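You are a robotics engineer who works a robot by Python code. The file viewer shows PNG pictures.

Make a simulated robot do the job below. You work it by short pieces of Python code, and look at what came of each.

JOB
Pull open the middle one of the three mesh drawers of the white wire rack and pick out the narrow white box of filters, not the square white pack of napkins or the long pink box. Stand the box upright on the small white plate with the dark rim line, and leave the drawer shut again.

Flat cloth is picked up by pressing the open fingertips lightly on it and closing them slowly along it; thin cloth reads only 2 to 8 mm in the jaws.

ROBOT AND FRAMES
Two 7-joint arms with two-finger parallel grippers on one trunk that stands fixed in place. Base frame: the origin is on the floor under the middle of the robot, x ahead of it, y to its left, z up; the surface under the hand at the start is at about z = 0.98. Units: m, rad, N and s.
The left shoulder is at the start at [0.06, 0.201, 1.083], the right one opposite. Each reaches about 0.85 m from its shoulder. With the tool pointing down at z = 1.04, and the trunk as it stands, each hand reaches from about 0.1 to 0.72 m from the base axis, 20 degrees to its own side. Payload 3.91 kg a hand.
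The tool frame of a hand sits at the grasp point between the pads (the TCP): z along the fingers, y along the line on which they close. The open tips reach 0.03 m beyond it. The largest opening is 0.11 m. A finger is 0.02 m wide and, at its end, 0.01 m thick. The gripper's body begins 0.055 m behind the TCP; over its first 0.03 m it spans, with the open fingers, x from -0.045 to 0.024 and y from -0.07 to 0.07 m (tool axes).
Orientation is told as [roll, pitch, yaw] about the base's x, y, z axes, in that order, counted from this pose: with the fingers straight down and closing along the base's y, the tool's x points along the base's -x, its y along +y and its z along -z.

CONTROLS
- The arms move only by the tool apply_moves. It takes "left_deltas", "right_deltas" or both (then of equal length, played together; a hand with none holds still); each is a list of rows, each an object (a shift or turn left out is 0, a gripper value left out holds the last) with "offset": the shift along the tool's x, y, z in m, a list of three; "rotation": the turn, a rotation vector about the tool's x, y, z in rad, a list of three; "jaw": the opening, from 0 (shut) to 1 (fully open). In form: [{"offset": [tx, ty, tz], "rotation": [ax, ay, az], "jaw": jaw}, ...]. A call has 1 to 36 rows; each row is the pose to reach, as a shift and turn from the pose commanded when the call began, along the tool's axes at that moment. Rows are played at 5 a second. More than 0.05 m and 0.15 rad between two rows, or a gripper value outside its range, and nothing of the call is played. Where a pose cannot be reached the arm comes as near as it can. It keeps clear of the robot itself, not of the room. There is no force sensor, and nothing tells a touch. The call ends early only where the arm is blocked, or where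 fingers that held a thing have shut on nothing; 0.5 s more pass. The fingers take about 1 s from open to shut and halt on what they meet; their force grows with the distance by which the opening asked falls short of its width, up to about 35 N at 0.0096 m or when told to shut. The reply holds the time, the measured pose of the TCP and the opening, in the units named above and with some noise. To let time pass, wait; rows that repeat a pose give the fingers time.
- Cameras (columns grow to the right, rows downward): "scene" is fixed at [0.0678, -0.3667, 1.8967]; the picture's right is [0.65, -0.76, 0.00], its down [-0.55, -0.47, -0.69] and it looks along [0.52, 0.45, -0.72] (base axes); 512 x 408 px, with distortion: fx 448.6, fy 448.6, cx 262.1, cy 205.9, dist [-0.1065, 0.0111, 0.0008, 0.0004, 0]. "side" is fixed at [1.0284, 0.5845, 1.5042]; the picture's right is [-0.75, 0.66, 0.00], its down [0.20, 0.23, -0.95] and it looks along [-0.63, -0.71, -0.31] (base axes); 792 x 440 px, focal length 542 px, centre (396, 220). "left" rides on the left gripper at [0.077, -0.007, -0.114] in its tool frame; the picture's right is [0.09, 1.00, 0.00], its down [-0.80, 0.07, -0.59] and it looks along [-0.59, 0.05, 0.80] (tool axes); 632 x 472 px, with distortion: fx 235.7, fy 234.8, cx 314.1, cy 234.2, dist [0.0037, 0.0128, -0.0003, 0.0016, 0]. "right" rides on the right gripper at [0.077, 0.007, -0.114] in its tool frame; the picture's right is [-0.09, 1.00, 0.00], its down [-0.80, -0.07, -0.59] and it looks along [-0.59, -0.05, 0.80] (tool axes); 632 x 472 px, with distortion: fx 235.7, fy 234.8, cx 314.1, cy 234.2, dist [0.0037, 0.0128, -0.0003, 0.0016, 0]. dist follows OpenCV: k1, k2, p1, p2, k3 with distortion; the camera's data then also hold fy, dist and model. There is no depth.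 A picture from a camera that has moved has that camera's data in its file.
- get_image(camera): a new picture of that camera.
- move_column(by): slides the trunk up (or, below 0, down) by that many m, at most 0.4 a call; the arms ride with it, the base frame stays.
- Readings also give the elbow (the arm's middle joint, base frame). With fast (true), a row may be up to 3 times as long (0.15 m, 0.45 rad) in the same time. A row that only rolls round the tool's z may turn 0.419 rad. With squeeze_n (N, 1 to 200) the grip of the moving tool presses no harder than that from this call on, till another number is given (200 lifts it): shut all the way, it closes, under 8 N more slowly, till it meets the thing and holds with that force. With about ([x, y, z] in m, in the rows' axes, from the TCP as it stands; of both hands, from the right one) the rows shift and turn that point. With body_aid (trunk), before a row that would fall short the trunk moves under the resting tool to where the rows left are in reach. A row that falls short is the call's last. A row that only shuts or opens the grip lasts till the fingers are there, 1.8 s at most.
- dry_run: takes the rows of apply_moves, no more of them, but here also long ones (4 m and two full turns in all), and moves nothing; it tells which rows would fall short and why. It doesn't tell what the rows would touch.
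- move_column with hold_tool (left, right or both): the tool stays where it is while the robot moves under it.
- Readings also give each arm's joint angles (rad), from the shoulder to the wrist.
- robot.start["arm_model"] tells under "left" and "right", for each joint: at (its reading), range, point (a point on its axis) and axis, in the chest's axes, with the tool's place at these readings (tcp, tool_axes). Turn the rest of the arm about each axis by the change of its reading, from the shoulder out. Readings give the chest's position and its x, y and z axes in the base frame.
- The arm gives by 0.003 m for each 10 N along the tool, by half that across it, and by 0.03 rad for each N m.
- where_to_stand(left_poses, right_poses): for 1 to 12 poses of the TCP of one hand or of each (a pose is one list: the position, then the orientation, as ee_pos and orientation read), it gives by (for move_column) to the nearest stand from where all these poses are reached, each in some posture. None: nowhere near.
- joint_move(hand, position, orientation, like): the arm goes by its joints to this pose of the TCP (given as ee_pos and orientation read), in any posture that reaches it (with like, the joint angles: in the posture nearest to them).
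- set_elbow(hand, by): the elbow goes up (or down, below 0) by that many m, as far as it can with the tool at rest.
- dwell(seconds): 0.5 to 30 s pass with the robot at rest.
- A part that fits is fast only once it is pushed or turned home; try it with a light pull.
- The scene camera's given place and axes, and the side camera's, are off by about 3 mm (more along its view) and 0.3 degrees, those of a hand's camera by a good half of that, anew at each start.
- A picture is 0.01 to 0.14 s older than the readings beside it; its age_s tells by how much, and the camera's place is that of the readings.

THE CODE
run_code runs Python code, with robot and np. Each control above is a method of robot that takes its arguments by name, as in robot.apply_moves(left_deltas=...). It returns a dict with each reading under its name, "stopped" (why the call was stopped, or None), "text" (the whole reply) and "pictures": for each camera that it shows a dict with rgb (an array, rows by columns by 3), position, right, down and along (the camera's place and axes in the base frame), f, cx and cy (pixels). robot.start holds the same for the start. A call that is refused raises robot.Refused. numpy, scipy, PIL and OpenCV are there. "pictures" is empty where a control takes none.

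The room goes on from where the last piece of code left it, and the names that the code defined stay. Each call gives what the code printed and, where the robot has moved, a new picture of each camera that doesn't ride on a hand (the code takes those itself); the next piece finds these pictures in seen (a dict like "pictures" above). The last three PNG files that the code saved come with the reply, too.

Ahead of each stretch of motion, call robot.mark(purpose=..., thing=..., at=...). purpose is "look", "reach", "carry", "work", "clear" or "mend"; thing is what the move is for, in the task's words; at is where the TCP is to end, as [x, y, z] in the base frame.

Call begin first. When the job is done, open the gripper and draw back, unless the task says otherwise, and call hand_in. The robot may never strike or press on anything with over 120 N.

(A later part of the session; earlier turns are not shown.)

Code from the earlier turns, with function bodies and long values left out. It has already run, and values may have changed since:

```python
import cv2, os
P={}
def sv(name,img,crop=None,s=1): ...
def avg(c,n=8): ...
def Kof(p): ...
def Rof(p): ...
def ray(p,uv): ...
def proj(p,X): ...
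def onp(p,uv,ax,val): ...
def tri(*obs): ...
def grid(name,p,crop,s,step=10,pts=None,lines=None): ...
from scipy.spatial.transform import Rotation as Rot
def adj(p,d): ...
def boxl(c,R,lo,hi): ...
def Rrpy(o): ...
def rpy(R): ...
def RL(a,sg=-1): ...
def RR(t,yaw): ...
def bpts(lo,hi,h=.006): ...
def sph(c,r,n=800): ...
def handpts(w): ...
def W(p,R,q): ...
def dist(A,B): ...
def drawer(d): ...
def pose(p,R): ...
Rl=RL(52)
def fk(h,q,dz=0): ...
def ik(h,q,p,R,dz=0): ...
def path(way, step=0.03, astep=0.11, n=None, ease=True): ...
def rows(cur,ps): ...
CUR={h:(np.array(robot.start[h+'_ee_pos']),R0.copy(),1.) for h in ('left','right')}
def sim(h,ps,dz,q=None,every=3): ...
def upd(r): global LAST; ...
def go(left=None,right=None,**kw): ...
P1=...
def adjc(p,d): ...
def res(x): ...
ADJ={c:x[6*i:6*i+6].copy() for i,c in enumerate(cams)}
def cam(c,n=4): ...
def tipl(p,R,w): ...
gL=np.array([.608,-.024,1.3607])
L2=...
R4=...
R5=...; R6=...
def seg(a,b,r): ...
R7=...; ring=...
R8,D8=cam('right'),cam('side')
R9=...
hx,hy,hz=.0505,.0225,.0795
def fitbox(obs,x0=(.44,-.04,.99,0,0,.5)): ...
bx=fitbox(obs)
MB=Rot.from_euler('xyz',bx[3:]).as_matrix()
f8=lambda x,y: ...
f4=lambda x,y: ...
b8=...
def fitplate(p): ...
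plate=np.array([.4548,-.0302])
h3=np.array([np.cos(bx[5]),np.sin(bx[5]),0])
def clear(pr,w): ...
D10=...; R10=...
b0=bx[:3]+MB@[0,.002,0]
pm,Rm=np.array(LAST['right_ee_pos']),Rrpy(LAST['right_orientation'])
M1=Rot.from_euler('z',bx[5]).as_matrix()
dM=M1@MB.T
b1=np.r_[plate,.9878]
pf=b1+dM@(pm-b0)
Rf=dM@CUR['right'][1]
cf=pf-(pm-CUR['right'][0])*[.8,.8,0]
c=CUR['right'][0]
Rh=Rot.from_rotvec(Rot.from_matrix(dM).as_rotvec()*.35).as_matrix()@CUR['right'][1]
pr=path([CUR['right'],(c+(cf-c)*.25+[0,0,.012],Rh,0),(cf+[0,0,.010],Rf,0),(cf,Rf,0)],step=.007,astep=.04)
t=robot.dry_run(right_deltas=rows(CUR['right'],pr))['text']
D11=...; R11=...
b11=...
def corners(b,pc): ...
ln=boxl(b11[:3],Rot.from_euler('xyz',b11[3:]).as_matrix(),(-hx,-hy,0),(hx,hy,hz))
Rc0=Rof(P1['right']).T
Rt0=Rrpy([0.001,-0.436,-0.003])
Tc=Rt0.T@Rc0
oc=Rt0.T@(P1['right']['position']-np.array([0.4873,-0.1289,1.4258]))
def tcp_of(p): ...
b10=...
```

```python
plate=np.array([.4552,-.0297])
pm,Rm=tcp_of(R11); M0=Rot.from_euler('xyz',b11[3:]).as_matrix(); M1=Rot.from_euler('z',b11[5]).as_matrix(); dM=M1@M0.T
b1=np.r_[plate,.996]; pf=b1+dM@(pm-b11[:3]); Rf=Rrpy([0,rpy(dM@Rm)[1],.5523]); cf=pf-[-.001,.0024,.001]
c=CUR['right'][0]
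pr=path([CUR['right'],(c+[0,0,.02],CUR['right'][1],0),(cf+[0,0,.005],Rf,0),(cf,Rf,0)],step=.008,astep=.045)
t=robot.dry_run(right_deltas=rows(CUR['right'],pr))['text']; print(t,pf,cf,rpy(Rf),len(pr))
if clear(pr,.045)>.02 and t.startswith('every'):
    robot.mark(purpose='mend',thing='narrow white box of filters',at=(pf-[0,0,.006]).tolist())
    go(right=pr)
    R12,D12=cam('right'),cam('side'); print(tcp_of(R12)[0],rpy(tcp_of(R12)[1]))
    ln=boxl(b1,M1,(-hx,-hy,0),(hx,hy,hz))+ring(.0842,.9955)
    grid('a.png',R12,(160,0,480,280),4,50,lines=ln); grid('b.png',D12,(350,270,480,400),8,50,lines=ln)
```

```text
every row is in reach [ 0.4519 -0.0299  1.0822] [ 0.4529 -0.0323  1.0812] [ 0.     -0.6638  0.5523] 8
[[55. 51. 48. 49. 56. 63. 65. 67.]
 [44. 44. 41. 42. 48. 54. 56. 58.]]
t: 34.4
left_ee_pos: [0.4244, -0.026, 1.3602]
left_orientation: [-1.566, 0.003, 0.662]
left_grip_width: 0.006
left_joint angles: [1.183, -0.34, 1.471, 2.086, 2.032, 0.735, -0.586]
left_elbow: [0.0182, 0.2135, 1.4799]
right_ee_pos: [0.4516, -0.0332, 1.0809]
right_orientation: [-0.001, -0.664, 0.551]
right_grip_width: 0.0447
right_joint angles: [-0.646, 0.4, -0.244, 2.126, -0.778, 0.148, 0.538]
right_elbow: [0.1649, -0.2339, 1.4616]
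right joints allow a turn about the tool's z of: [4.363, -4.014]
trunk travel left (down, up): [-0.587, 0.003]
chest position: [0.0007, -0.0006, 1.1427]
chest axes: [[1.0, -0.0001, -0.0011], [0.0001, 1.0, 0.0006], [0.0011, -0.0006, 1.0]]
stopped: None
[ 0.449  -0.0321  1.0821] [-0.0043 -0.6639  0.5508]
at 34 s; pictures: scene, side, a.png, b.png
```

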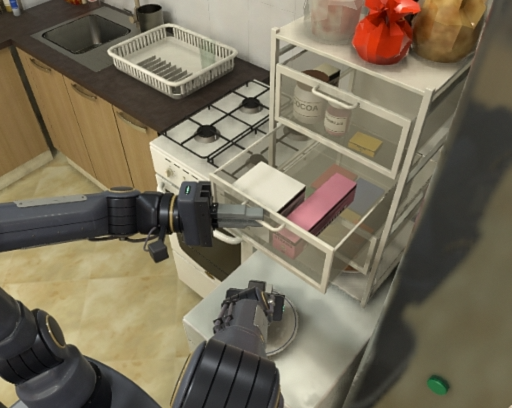

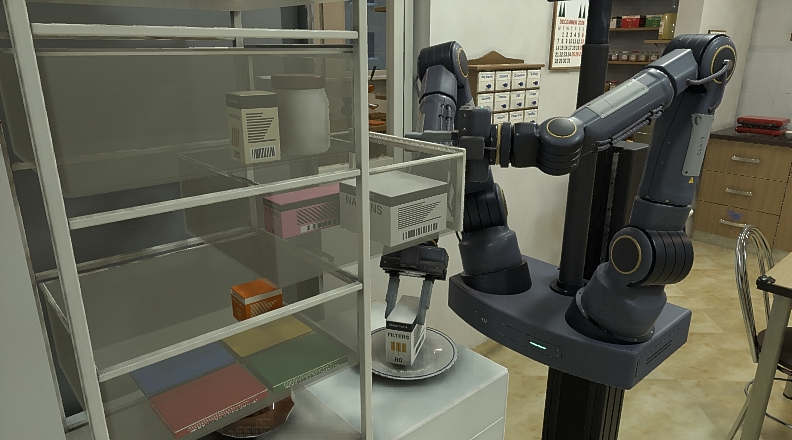

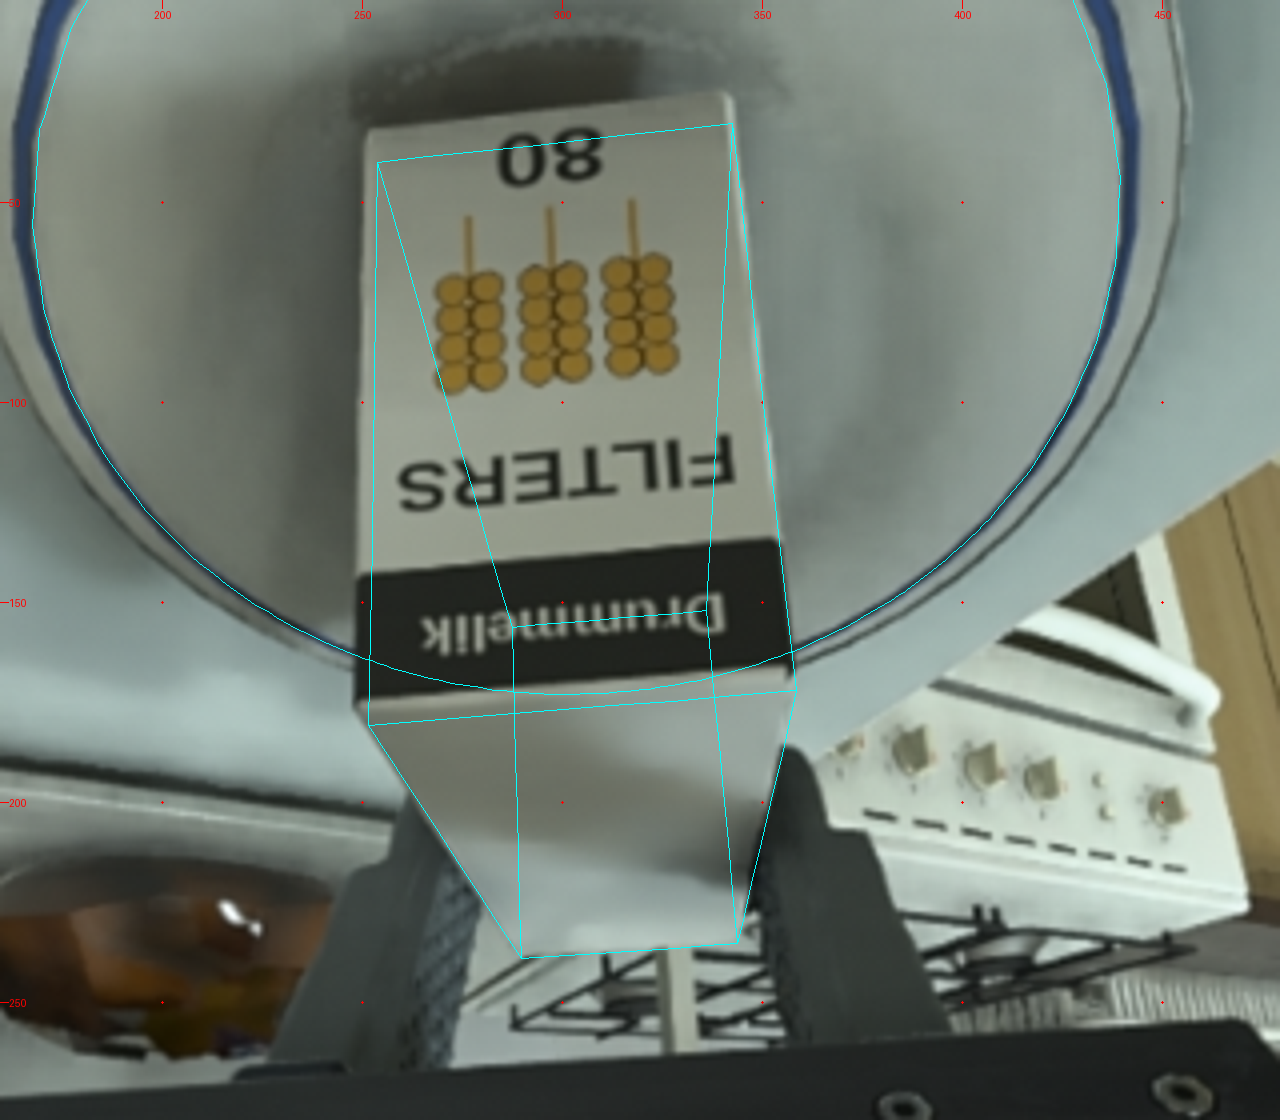

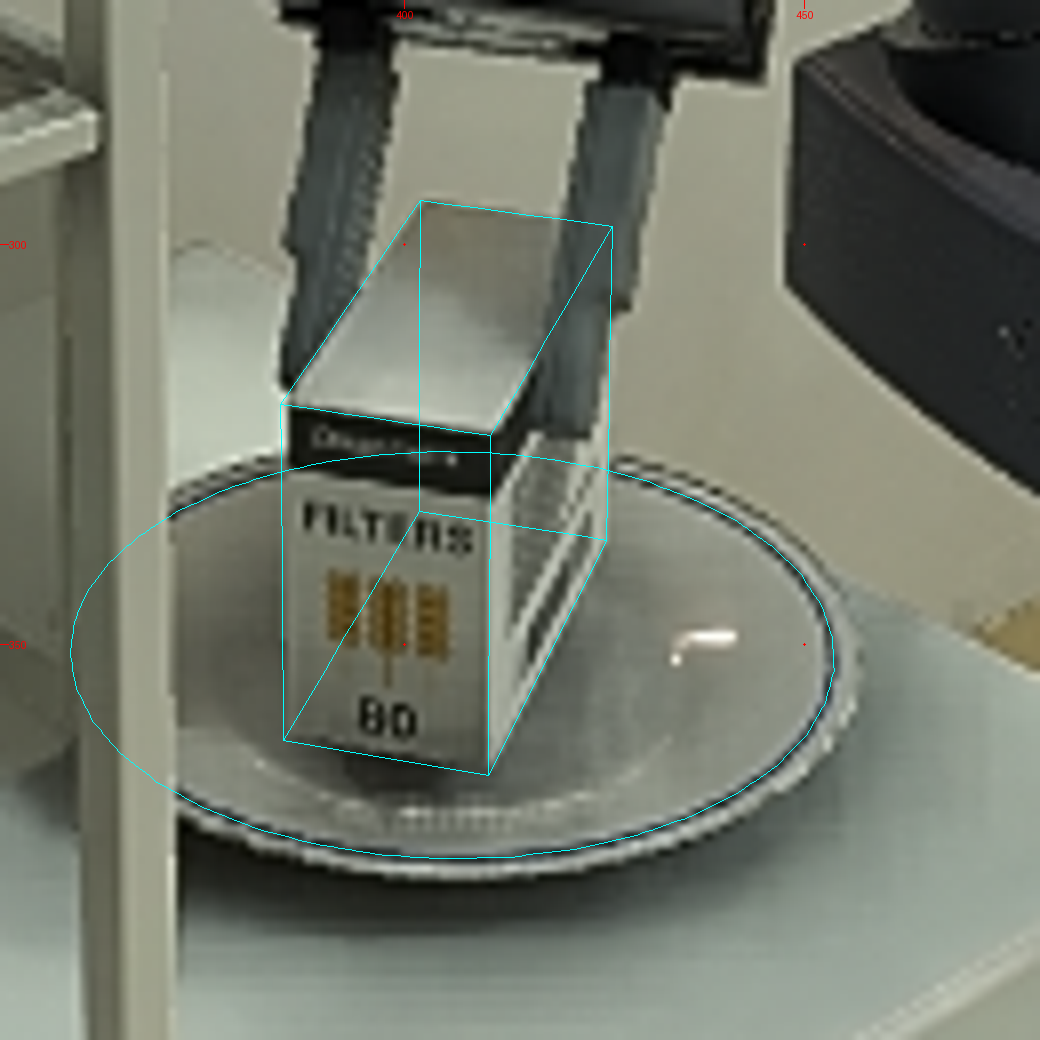

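```python
print(fitplate(R12))
c=CUR['right'][0].copy(); dv=.0025*h3+[0,0,-.0062]
robot.mark(purpose='mend',thing='narrow white box of filters',at=(c+dv).tolist())
r=go(right=[(c+dv*[1,1,.5],Rf,0.),(c+dv,Rf,0.)])
robot.mark(purpose='clear',thing='narrow white box of filters',at=[.375,-.09,1.125])
r=go(right=[(CUR['right'][0],CUR['right'][1],.72)])
R13,D13=cam('right'),cam('side')
ln=boxl(np.r_[plate,.9893],M1,(-hx,-hy,0),(hx,hy,hz))+ring(.0842,.9955)
grid('a.png',R13,(160,0,480,280),4,50,lines=ln); grid('b.png',D13,(350,270,480,400),8,50,lines=ln)
```

```text
(array([ 0.4539, -0.0303,  0.0845]), 47)
t: 35.1
left_ee_pos: [0.4244, -0.026, 1.3602]
left_orientation: [-1.566, 0.003, 0.662]
left_grip_width: 0.006
left_joint angles: [1.185, -0.34, 1.471, 2.086, 2.032, 0.735, -0.586]
left_elbow: [0.0182, 0.2135, 1.4799]
right_ee_pos: [0.4542, -0.0302, 1.0761]
right_orientation: [-0.002, -0.664, 0.551]
right_grip_width: 0.0447
right_joint angles: [-0.66, 0.422, -0.269, 2.124, -0.785, 0.126, 0.548]
right_elbow: [0.1676, -0.2256, 1.4608]
right joints allow a turn about the tool's z of: [4.363, -4.014]
trunk travel left (down, up): [-0.587, 0.003]
chest position: [0.0007, -0.0006, 1.1427]
chest axes: [[1.0, 0.0, -0.0011], [0.0, 1.0, 0.0006], [0.0011, -0.0006, 1.0]]
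stopped: None
t: 36.1
left_ee_pos: [0.4244, -0.026, 1.3602]
left_orientation: [-1.566, 0.003, 0.662]
left_grip_width: 0.006
left_joint angles: [1.185, -0.34, 1.471, 2.086, 2.032, 0.735, -0.586]
left_elbow: [0.0182, 0.2135, 1.4799]
right_ee_pos: [0.4539, -0.0298, 1.0757]
right_orientation: [0.0, -0.663, 0.549]
right_grip_width: 0.0794
right_joint angles: [-0.66, 0.422, -0.269, 2.124, -0.785, 0.126, 0.55]
right_elbow: [0.1722, -0.2271, 1.4615]
right joints allow a turn about the tool's z of: [4.363, -4.014]
trunk travel left (down, up): [-0.587, 0.003]
chest position: [0.0007, -0.0006, 1.1427]
chest axes: [[1.0, 0.0, -0.0011], [0.0, 1.0, 0.0006], [0.0011, -0.0006, 1.0]]
stopped: None
at 36 s; pictures: scene, side, a.png, b.png
```

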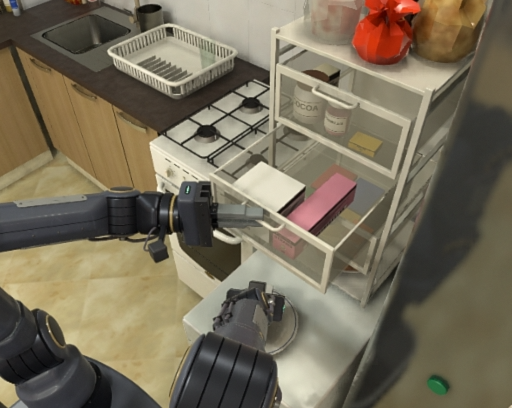

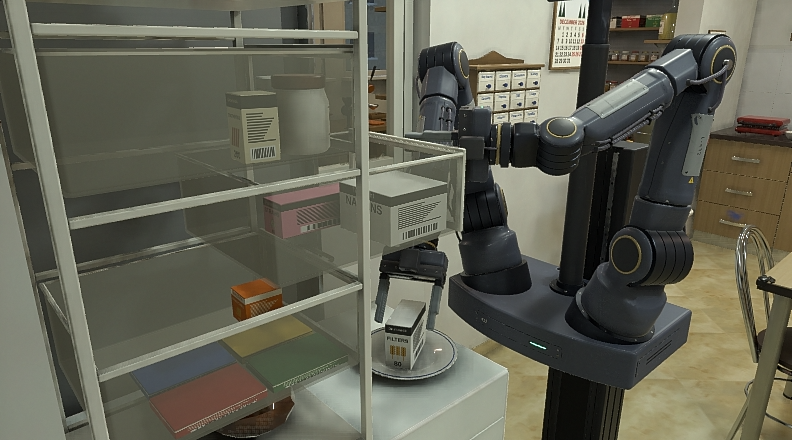

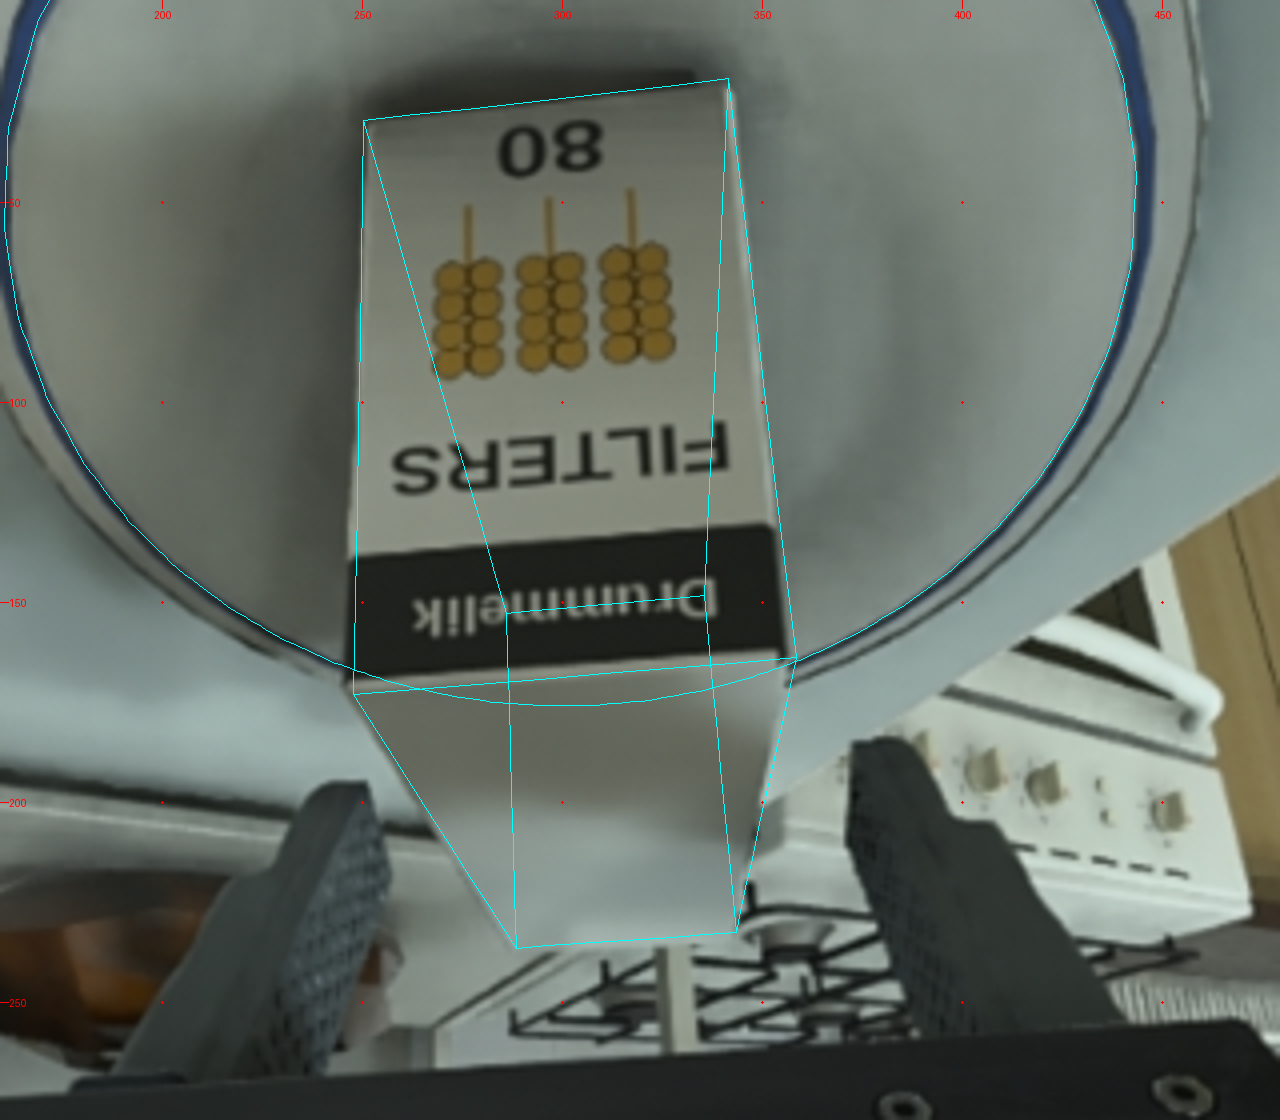

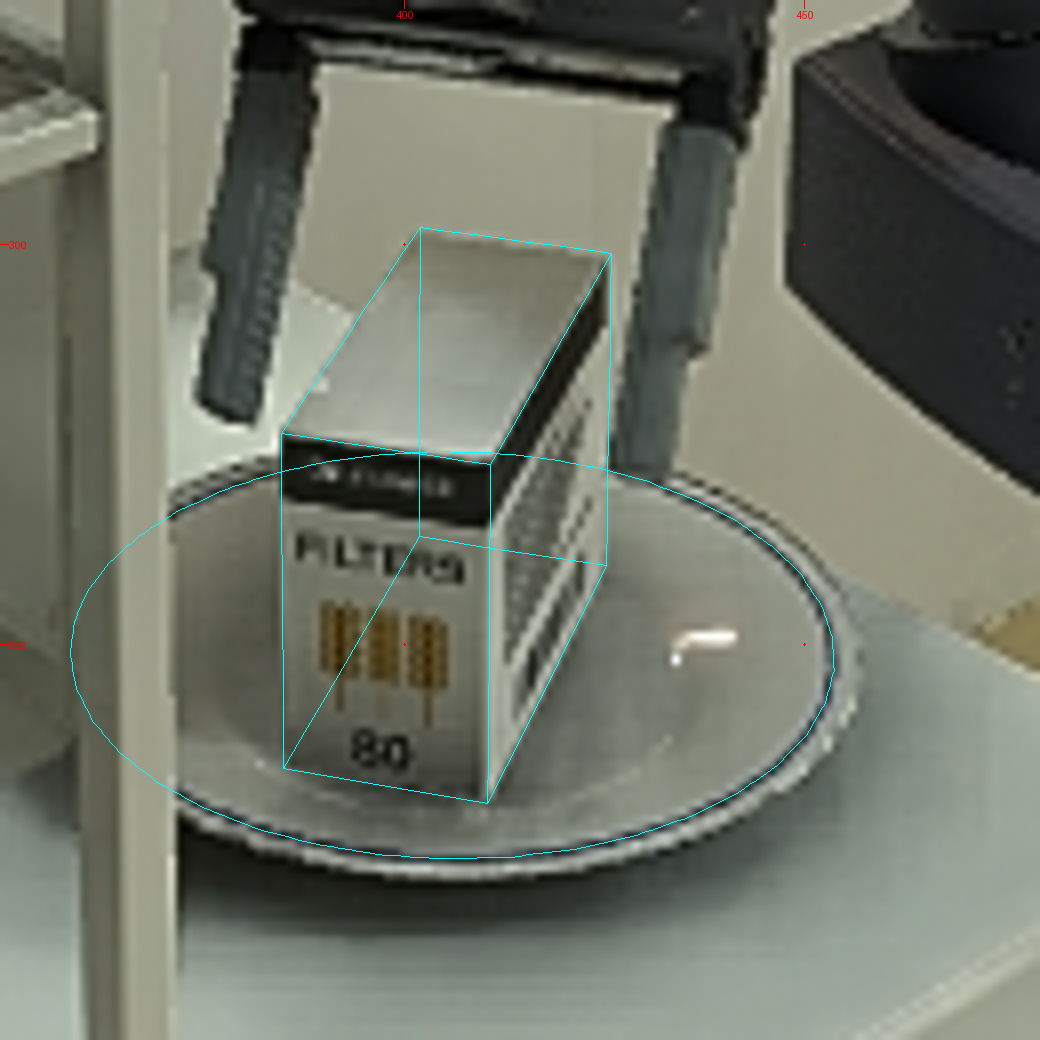

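```python
c=CUR['right'][0].copy(); endR=np.array([.37,-.10,1.135])
pr=path([CUR['right'],(c-.05*Rf[:,2],Rf,.85),(endR,Rf,1.)],n=6)
t=robot.dry_run(right_deltas=rows(CUR['right'],pr))['text']; print(t)
if clear(pr,.1)>.02 and t.startswith('every'):
    robot.mark(purpose='clear',thing='narrow white box of filters',at=endR.tolist())
    r=go(right=pr)
    c=CUR['left'][0].copy(); e=gL+[.002,0,0]
    u=(1-np.cos(np.pi*np.arange(1,15)/14))/2
    pl=[(c+(e-c)*k,Rl,0.) for k in u]
    t=robot.dry_run(left_deltas=rows(CUR['left'],pl))['text']; print(t)
    if r['stopped'] is None and t.startswith('every'):
        robot.mark(purpose='work',thing='middle mesh drawer',at=e.tolist())
        go(left=pl)
    L14,R14,S14,D14=cam('left'),cam('right'),cam('scene'),cam('side')
    sv('a.png',np.hstack([L2['rgb'][40:270,240:490],L14['rgb'][40:270,240:490]]),None,3)
    sv('b.png',np.hstack([P['scene']['rgb'][100:270,255:420],S14['rgb'][100:270,255:420]]),None,4.5)
    sv('c.png',R14,None,2)
```

```text
every row is in reach
[[ 66.  70.  72.  82.  97. 106.]
 [ 58.  46.  50.  63.  76.  83.]]
t: 37.8
left_ee_pos: [0.4241, -0.026, 1.3602]
left_orientation: [-1.567, 0.004, 0.659]
left_grip_width: 0.006
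left_joint angles: [1.187, -0.337, 1.473, 2.086, 2.028, 0.737, -0.586]
left_elbow: [0.0182, 0.2135, 1.4799]
right_ee_pos: [0.3705, -0.0995, 1.136]
right_orientation: [0.005, -0.667, 0.546]
right_grip_width: 0.108
right_joint angles: [-0.501, -0.052, -0.091, 2.335, -0.52, 0.374, 0.201]
right_elbow: [0.0434, -0.3258, 1.4573]
right joints allow a turn about the tool's z of: [2.793, -3.142]
trunk travel left (down, up): [-0.587, 0.003]
chest position: [0.0004, -0.0008, 1.1427]
chest axes: [[1.0, 0.0, -0.0008], [0.0, 1.0, 0.0008], [0.0008, -0.0008, 1.0]]
stopped: None
every row is in reach
t: 40.8
left_ee_pos: [0.6069, -0.0257, 1.3596]
left_orientation: [-1.566, 0.002, 0.656]
left_grip_width: 0.006
left_joint angles: [2.128, -0.745, 1.976, 1.491, 2.059, 1.051, -0.302]
left_elbow: [0.184, 0.1039, 1.4393]
right_ee_pos: [0.3708, -0.0995, 1.1362]
right_orientation: [0.004, -0.663, 0.549]
right_grip_width: 0.108
right_joint angles: [-0.503, -0.054, -0.089, 2.335, -0.52, 0.377, 0.202]
right_elbow: [0.0435, -0.3237, 1.4598]
left joints allow a turn about the tool's z of: [3.142, -3.316]
trunk travel left (down, up): [-0.587, 0.003]
chest position: [0.001, -0.0009, 1.1427]
chest axes: [[1.0, 0.0, -0.0014], [0.0, 1.0, 0.0009], [0.0014, -0.0009, 1.0]]
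stopped: None
at 41 s; pictures: scene, side, a.png, b.png, c.png
```

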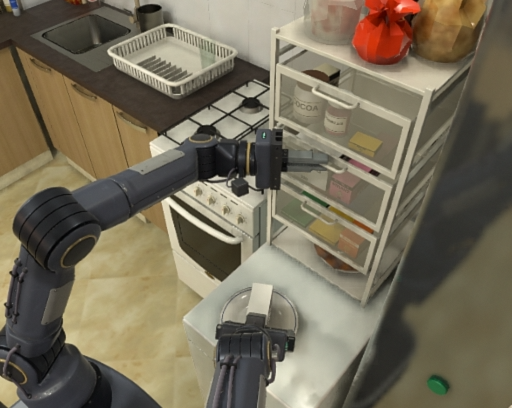

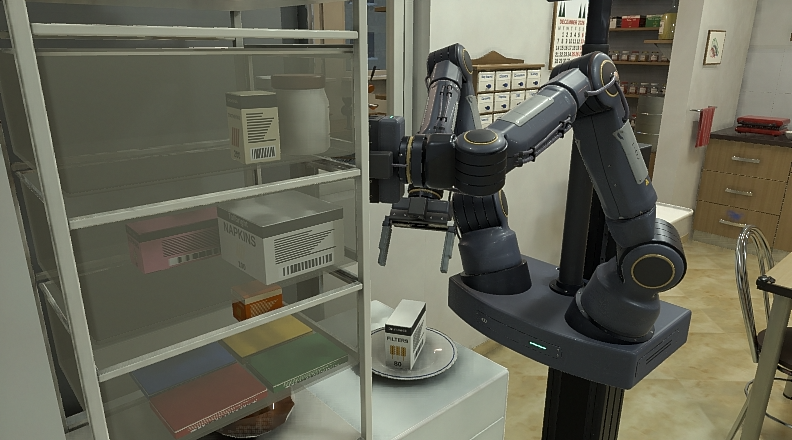

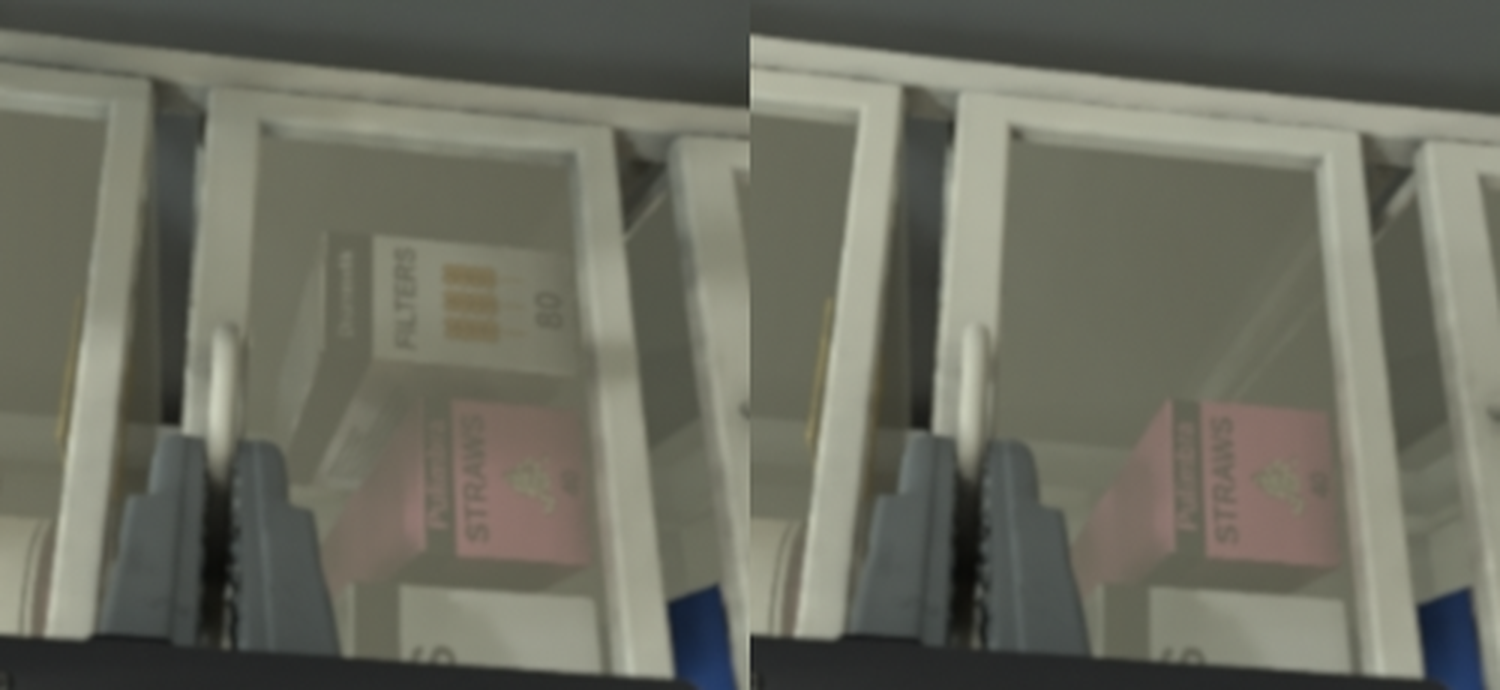

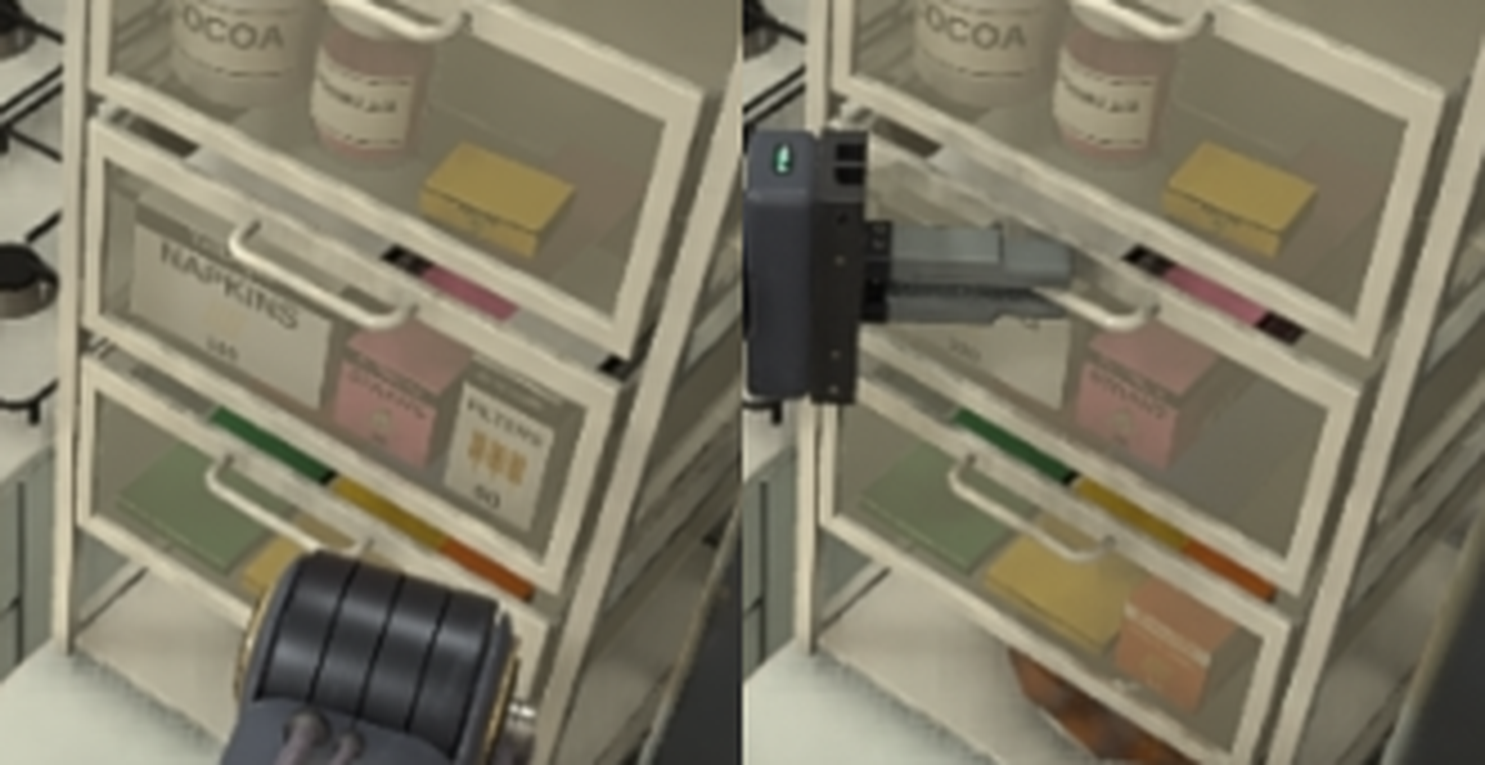

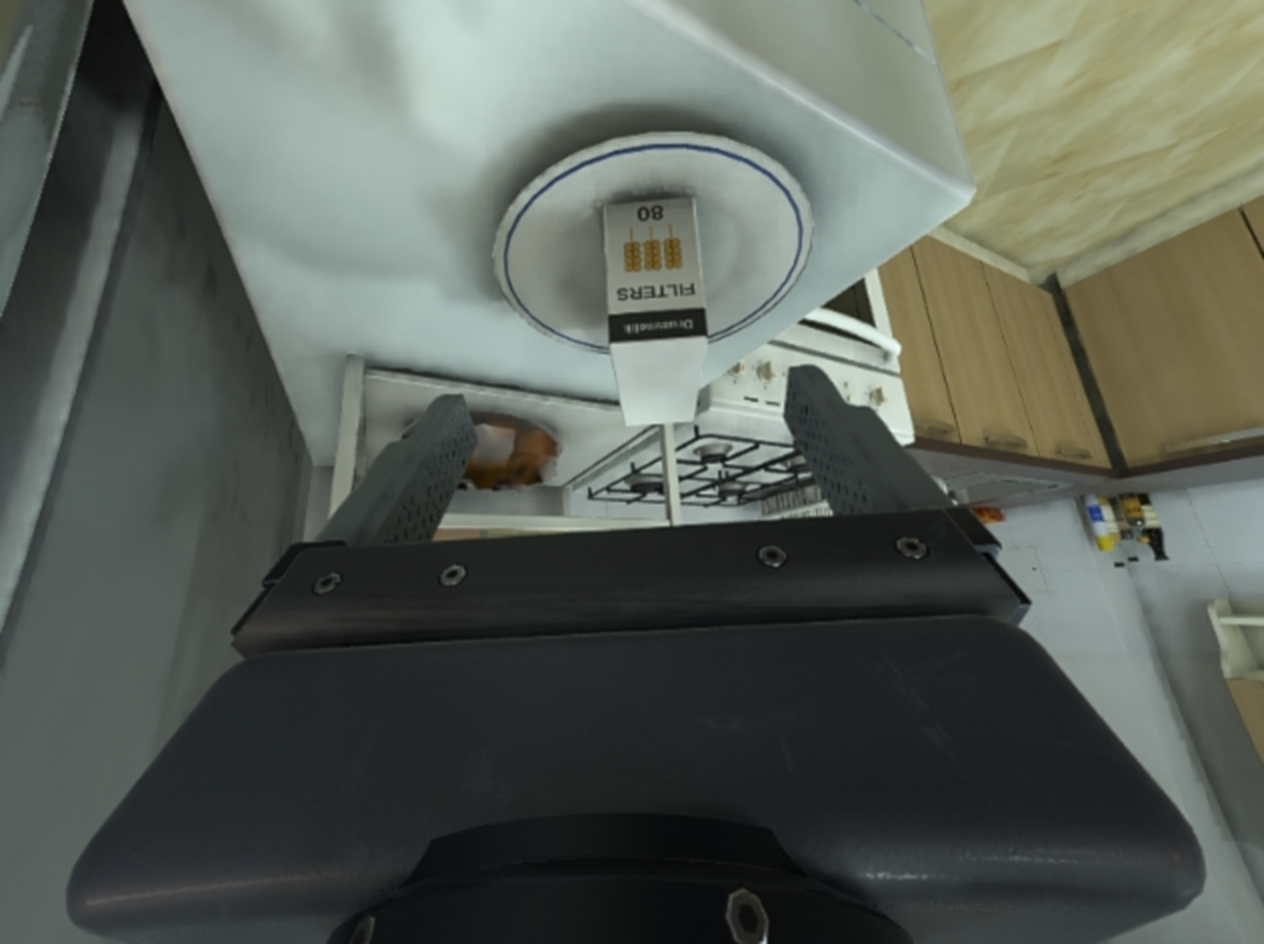

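```python
endL=np.array([.52,.06,1.361])
robot.mark(purpose='clear',thing='middle mesh drawer handle',at=endL.tolist())
r=go(left=[(CUR['left'][0],CUR['left'][1],.25)])
if r['left_grip_width']>.02:
    c=CUR['left'][0]
    go(left=path([CUR['left'],(c+(endL-c)*.3,Rl,.4),(endL,Rl,1.)],n=7))
L15,R15,S15,D15=cam('left'),cam('right'),cam('scene',8),cam('side',8)
for nm,A,B,(u0,v0,u1,v1) in [('handle',P['scene'],S15,(280,140,345,185)),('napkins',P['side'],D15,(215,200,345,280)),('rack',P['scene'],S15,(280,70,400,120)),('box',D13,D15,(386,325,422,368))]:
    a=cv2.cvtColor(A['rgb'][v0:v1,u0:u1],cv2.COLOR_RGB2GRAY).astype(np.float32);b=cv2.cvtColor(B['rgb'][v0:v1,u0:u1],cv2.COLOR_RGB2GRAY).astype(np.float32)
    print(nm,cv2.findTransformECC(a,b,np.eye(2,3,dtype=np.float32),cv2.MOTION_TRANSLATION)[1][:,2])
sv('a.png',S15,(180,0,512,408),3); sv('b.png',L15,None,2); grid('c.png',D15,(350,270,480,400),8,50,lines=ln)
```

```text
t: 41.7
left_ee_pos: [0.6087, -0.024, 1.3605]
left_orientation: [-1.566, 0.004, 0.663]
left_grip_width: 0.0277
left_joint angles: [2.128, -0.745, 1.972, 1.491, 2.061, 1.042, -0.3]
left_elbow: [0.184, 0.1039, 1.4393]
right_ee_pos: [0.3708, -0.0991, 1.1363]
right_orientation: [0.004, -0.663, 0.549]
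right_grip_width: 0.108
right_joint angles: [-0.503, -0.054, -0.089, 2.335, -0.522, 0.377, 0.202]
right_elbow: [0.0435, -0.3237, 1.4598]
left joints allow a turn about the tool's z of: [3.142, -3.316]
trunk travel left (down, up): [-0.587, 0.003]
chest position: [0.001, -0.0005, 1.1427]
chest axes: [[1.0, 0.0002, -0.0014], [-0.0002, 1.0, 0.0005], [0.0014, -0.0005, 1.0]]
stopped: None
t: 43.5
left_ee_pos: [0.5187, 0.0611, 1.3595]
left_orientation: [-1.574, -0.002, 0.665]
left_grip_width: 0.1096
left_joint angles: [1.894, -0.424, 1.759, 1.834, 1.866, 1.084, -0.447]
left_elbow: [0.1021, 0.1835, 1.4749]
right_ee_pos: [0.3706, -0.0987, 1.1367]
right_orientation: [0.004, -0.663, 0.549]
right_grip_width: 0.108
right_joint angles: [-0.503, -0.052, -0.091, 2.334, -0.518, 0.377, 0.199]
right_elbow: [0.0444, -0.326, 1.4547]
left joints allow a turn about the tool's z of: [3.316, -3.491]
trunk travel left (down, up): [-0.587, 0.003]
chest position: [0.0006, -0.0002, 1.1426]
chest axes: [[1.0, 0.0, -0.0011], [0.0, 1.0, 0.0002], [0.0011, -0.0002, 1.0]]
stopped: None
handle [ 0.0518 -0.0178]
napkins [0.0108 0.001 ]
rack [-0.0168 -0.0309]
box [-0.074   0.0057]
at 43 s; pictures: scene, side, a.png, b.png, c.png
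```

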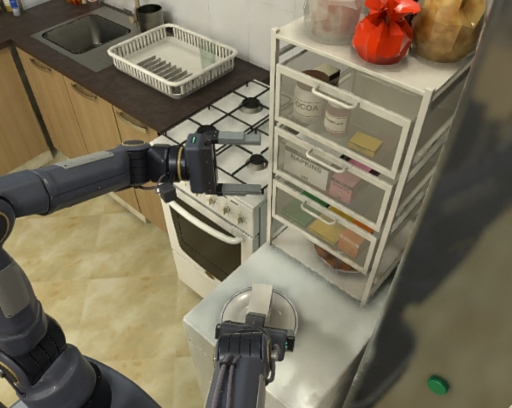

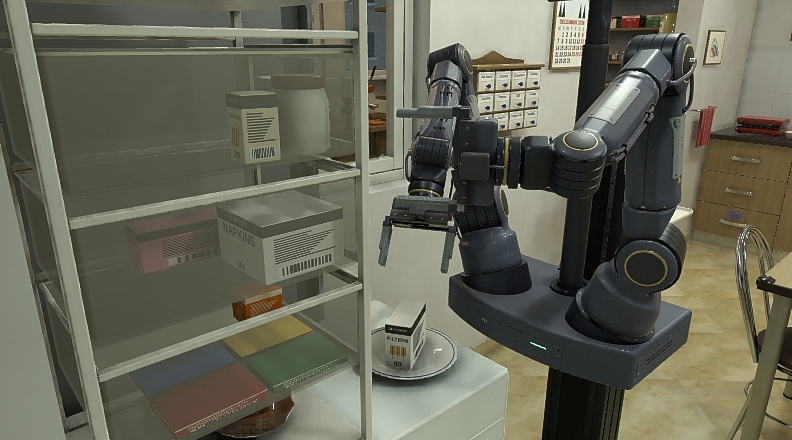

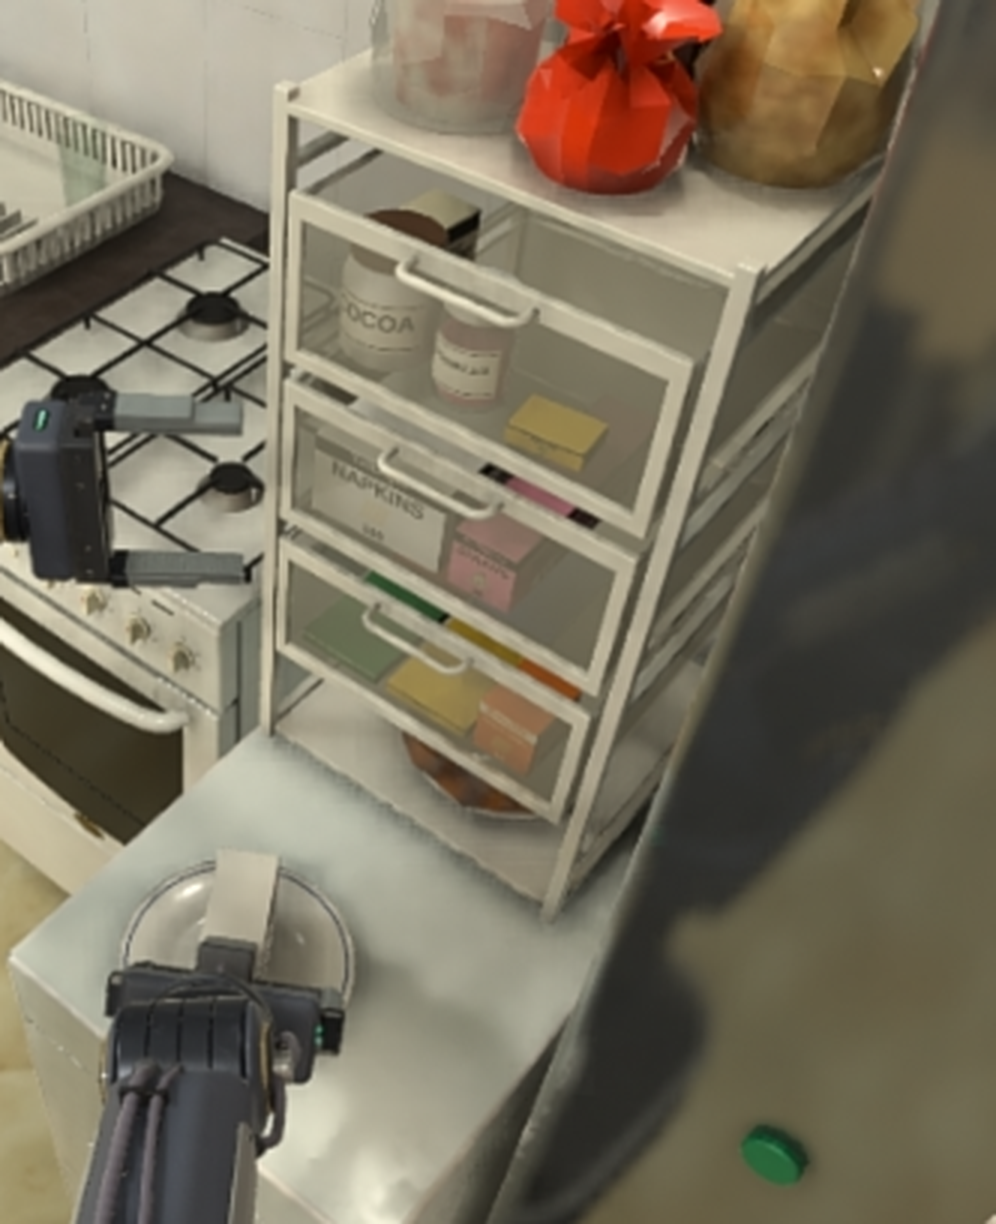

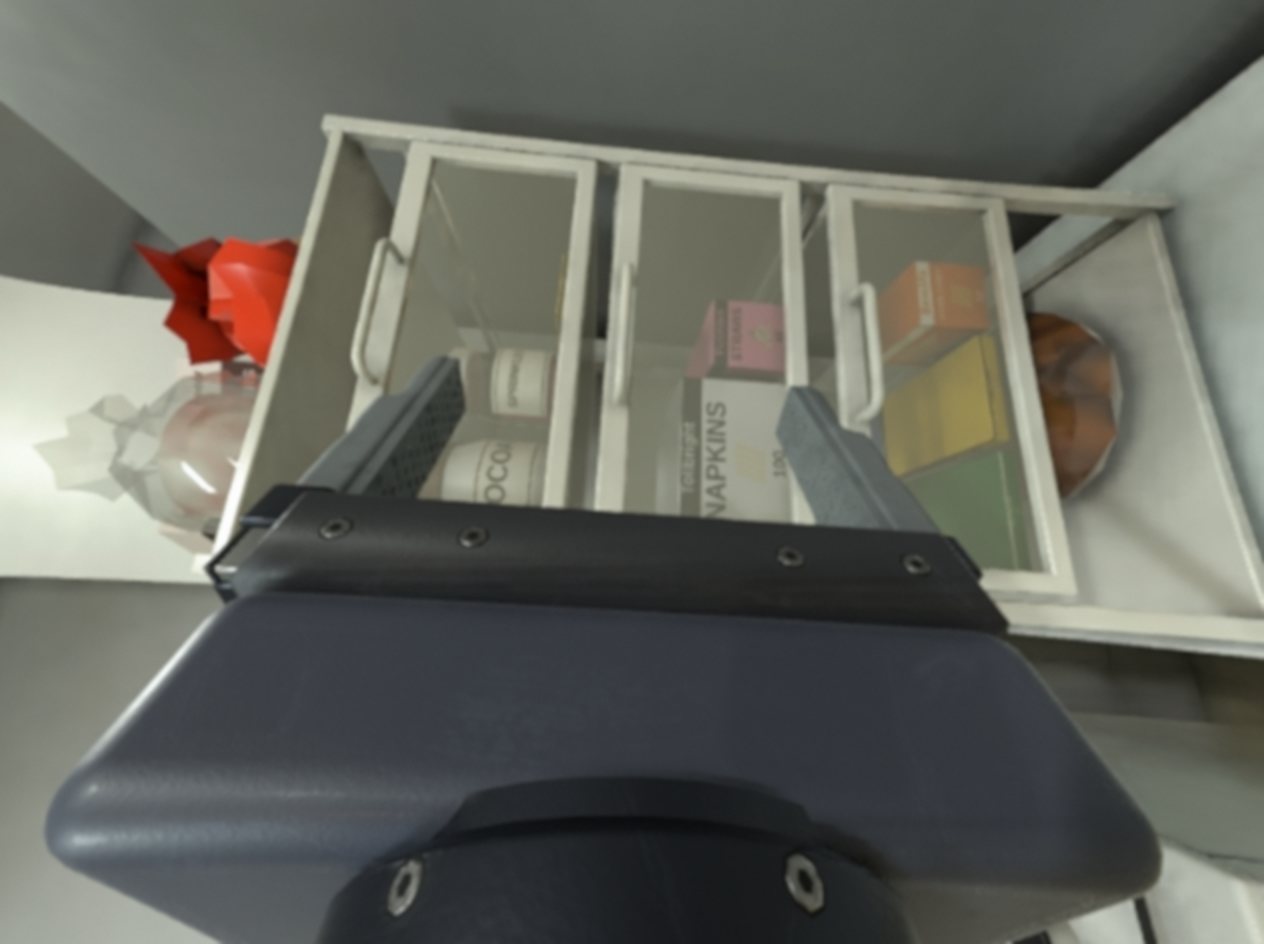

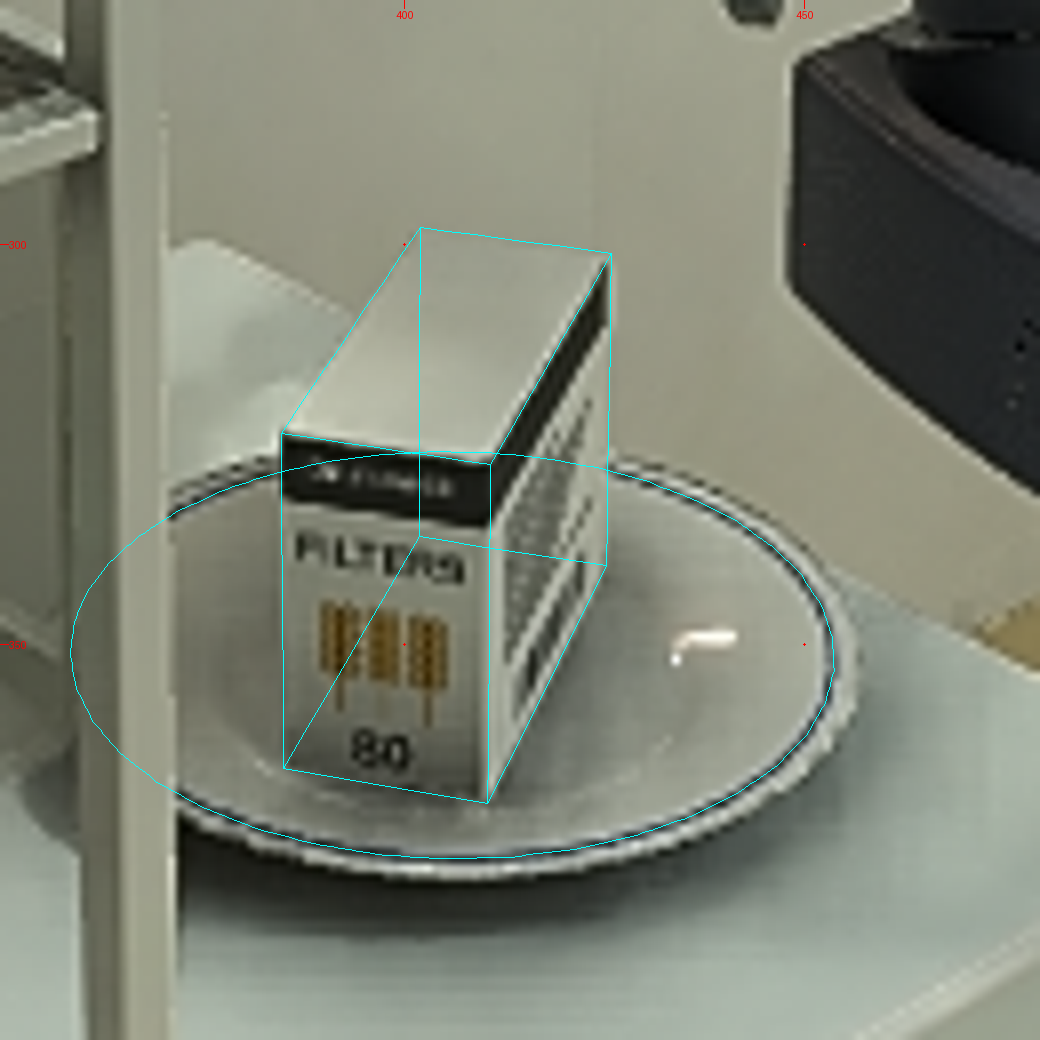

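Request:
hand_in()

```text
Handed in.
```

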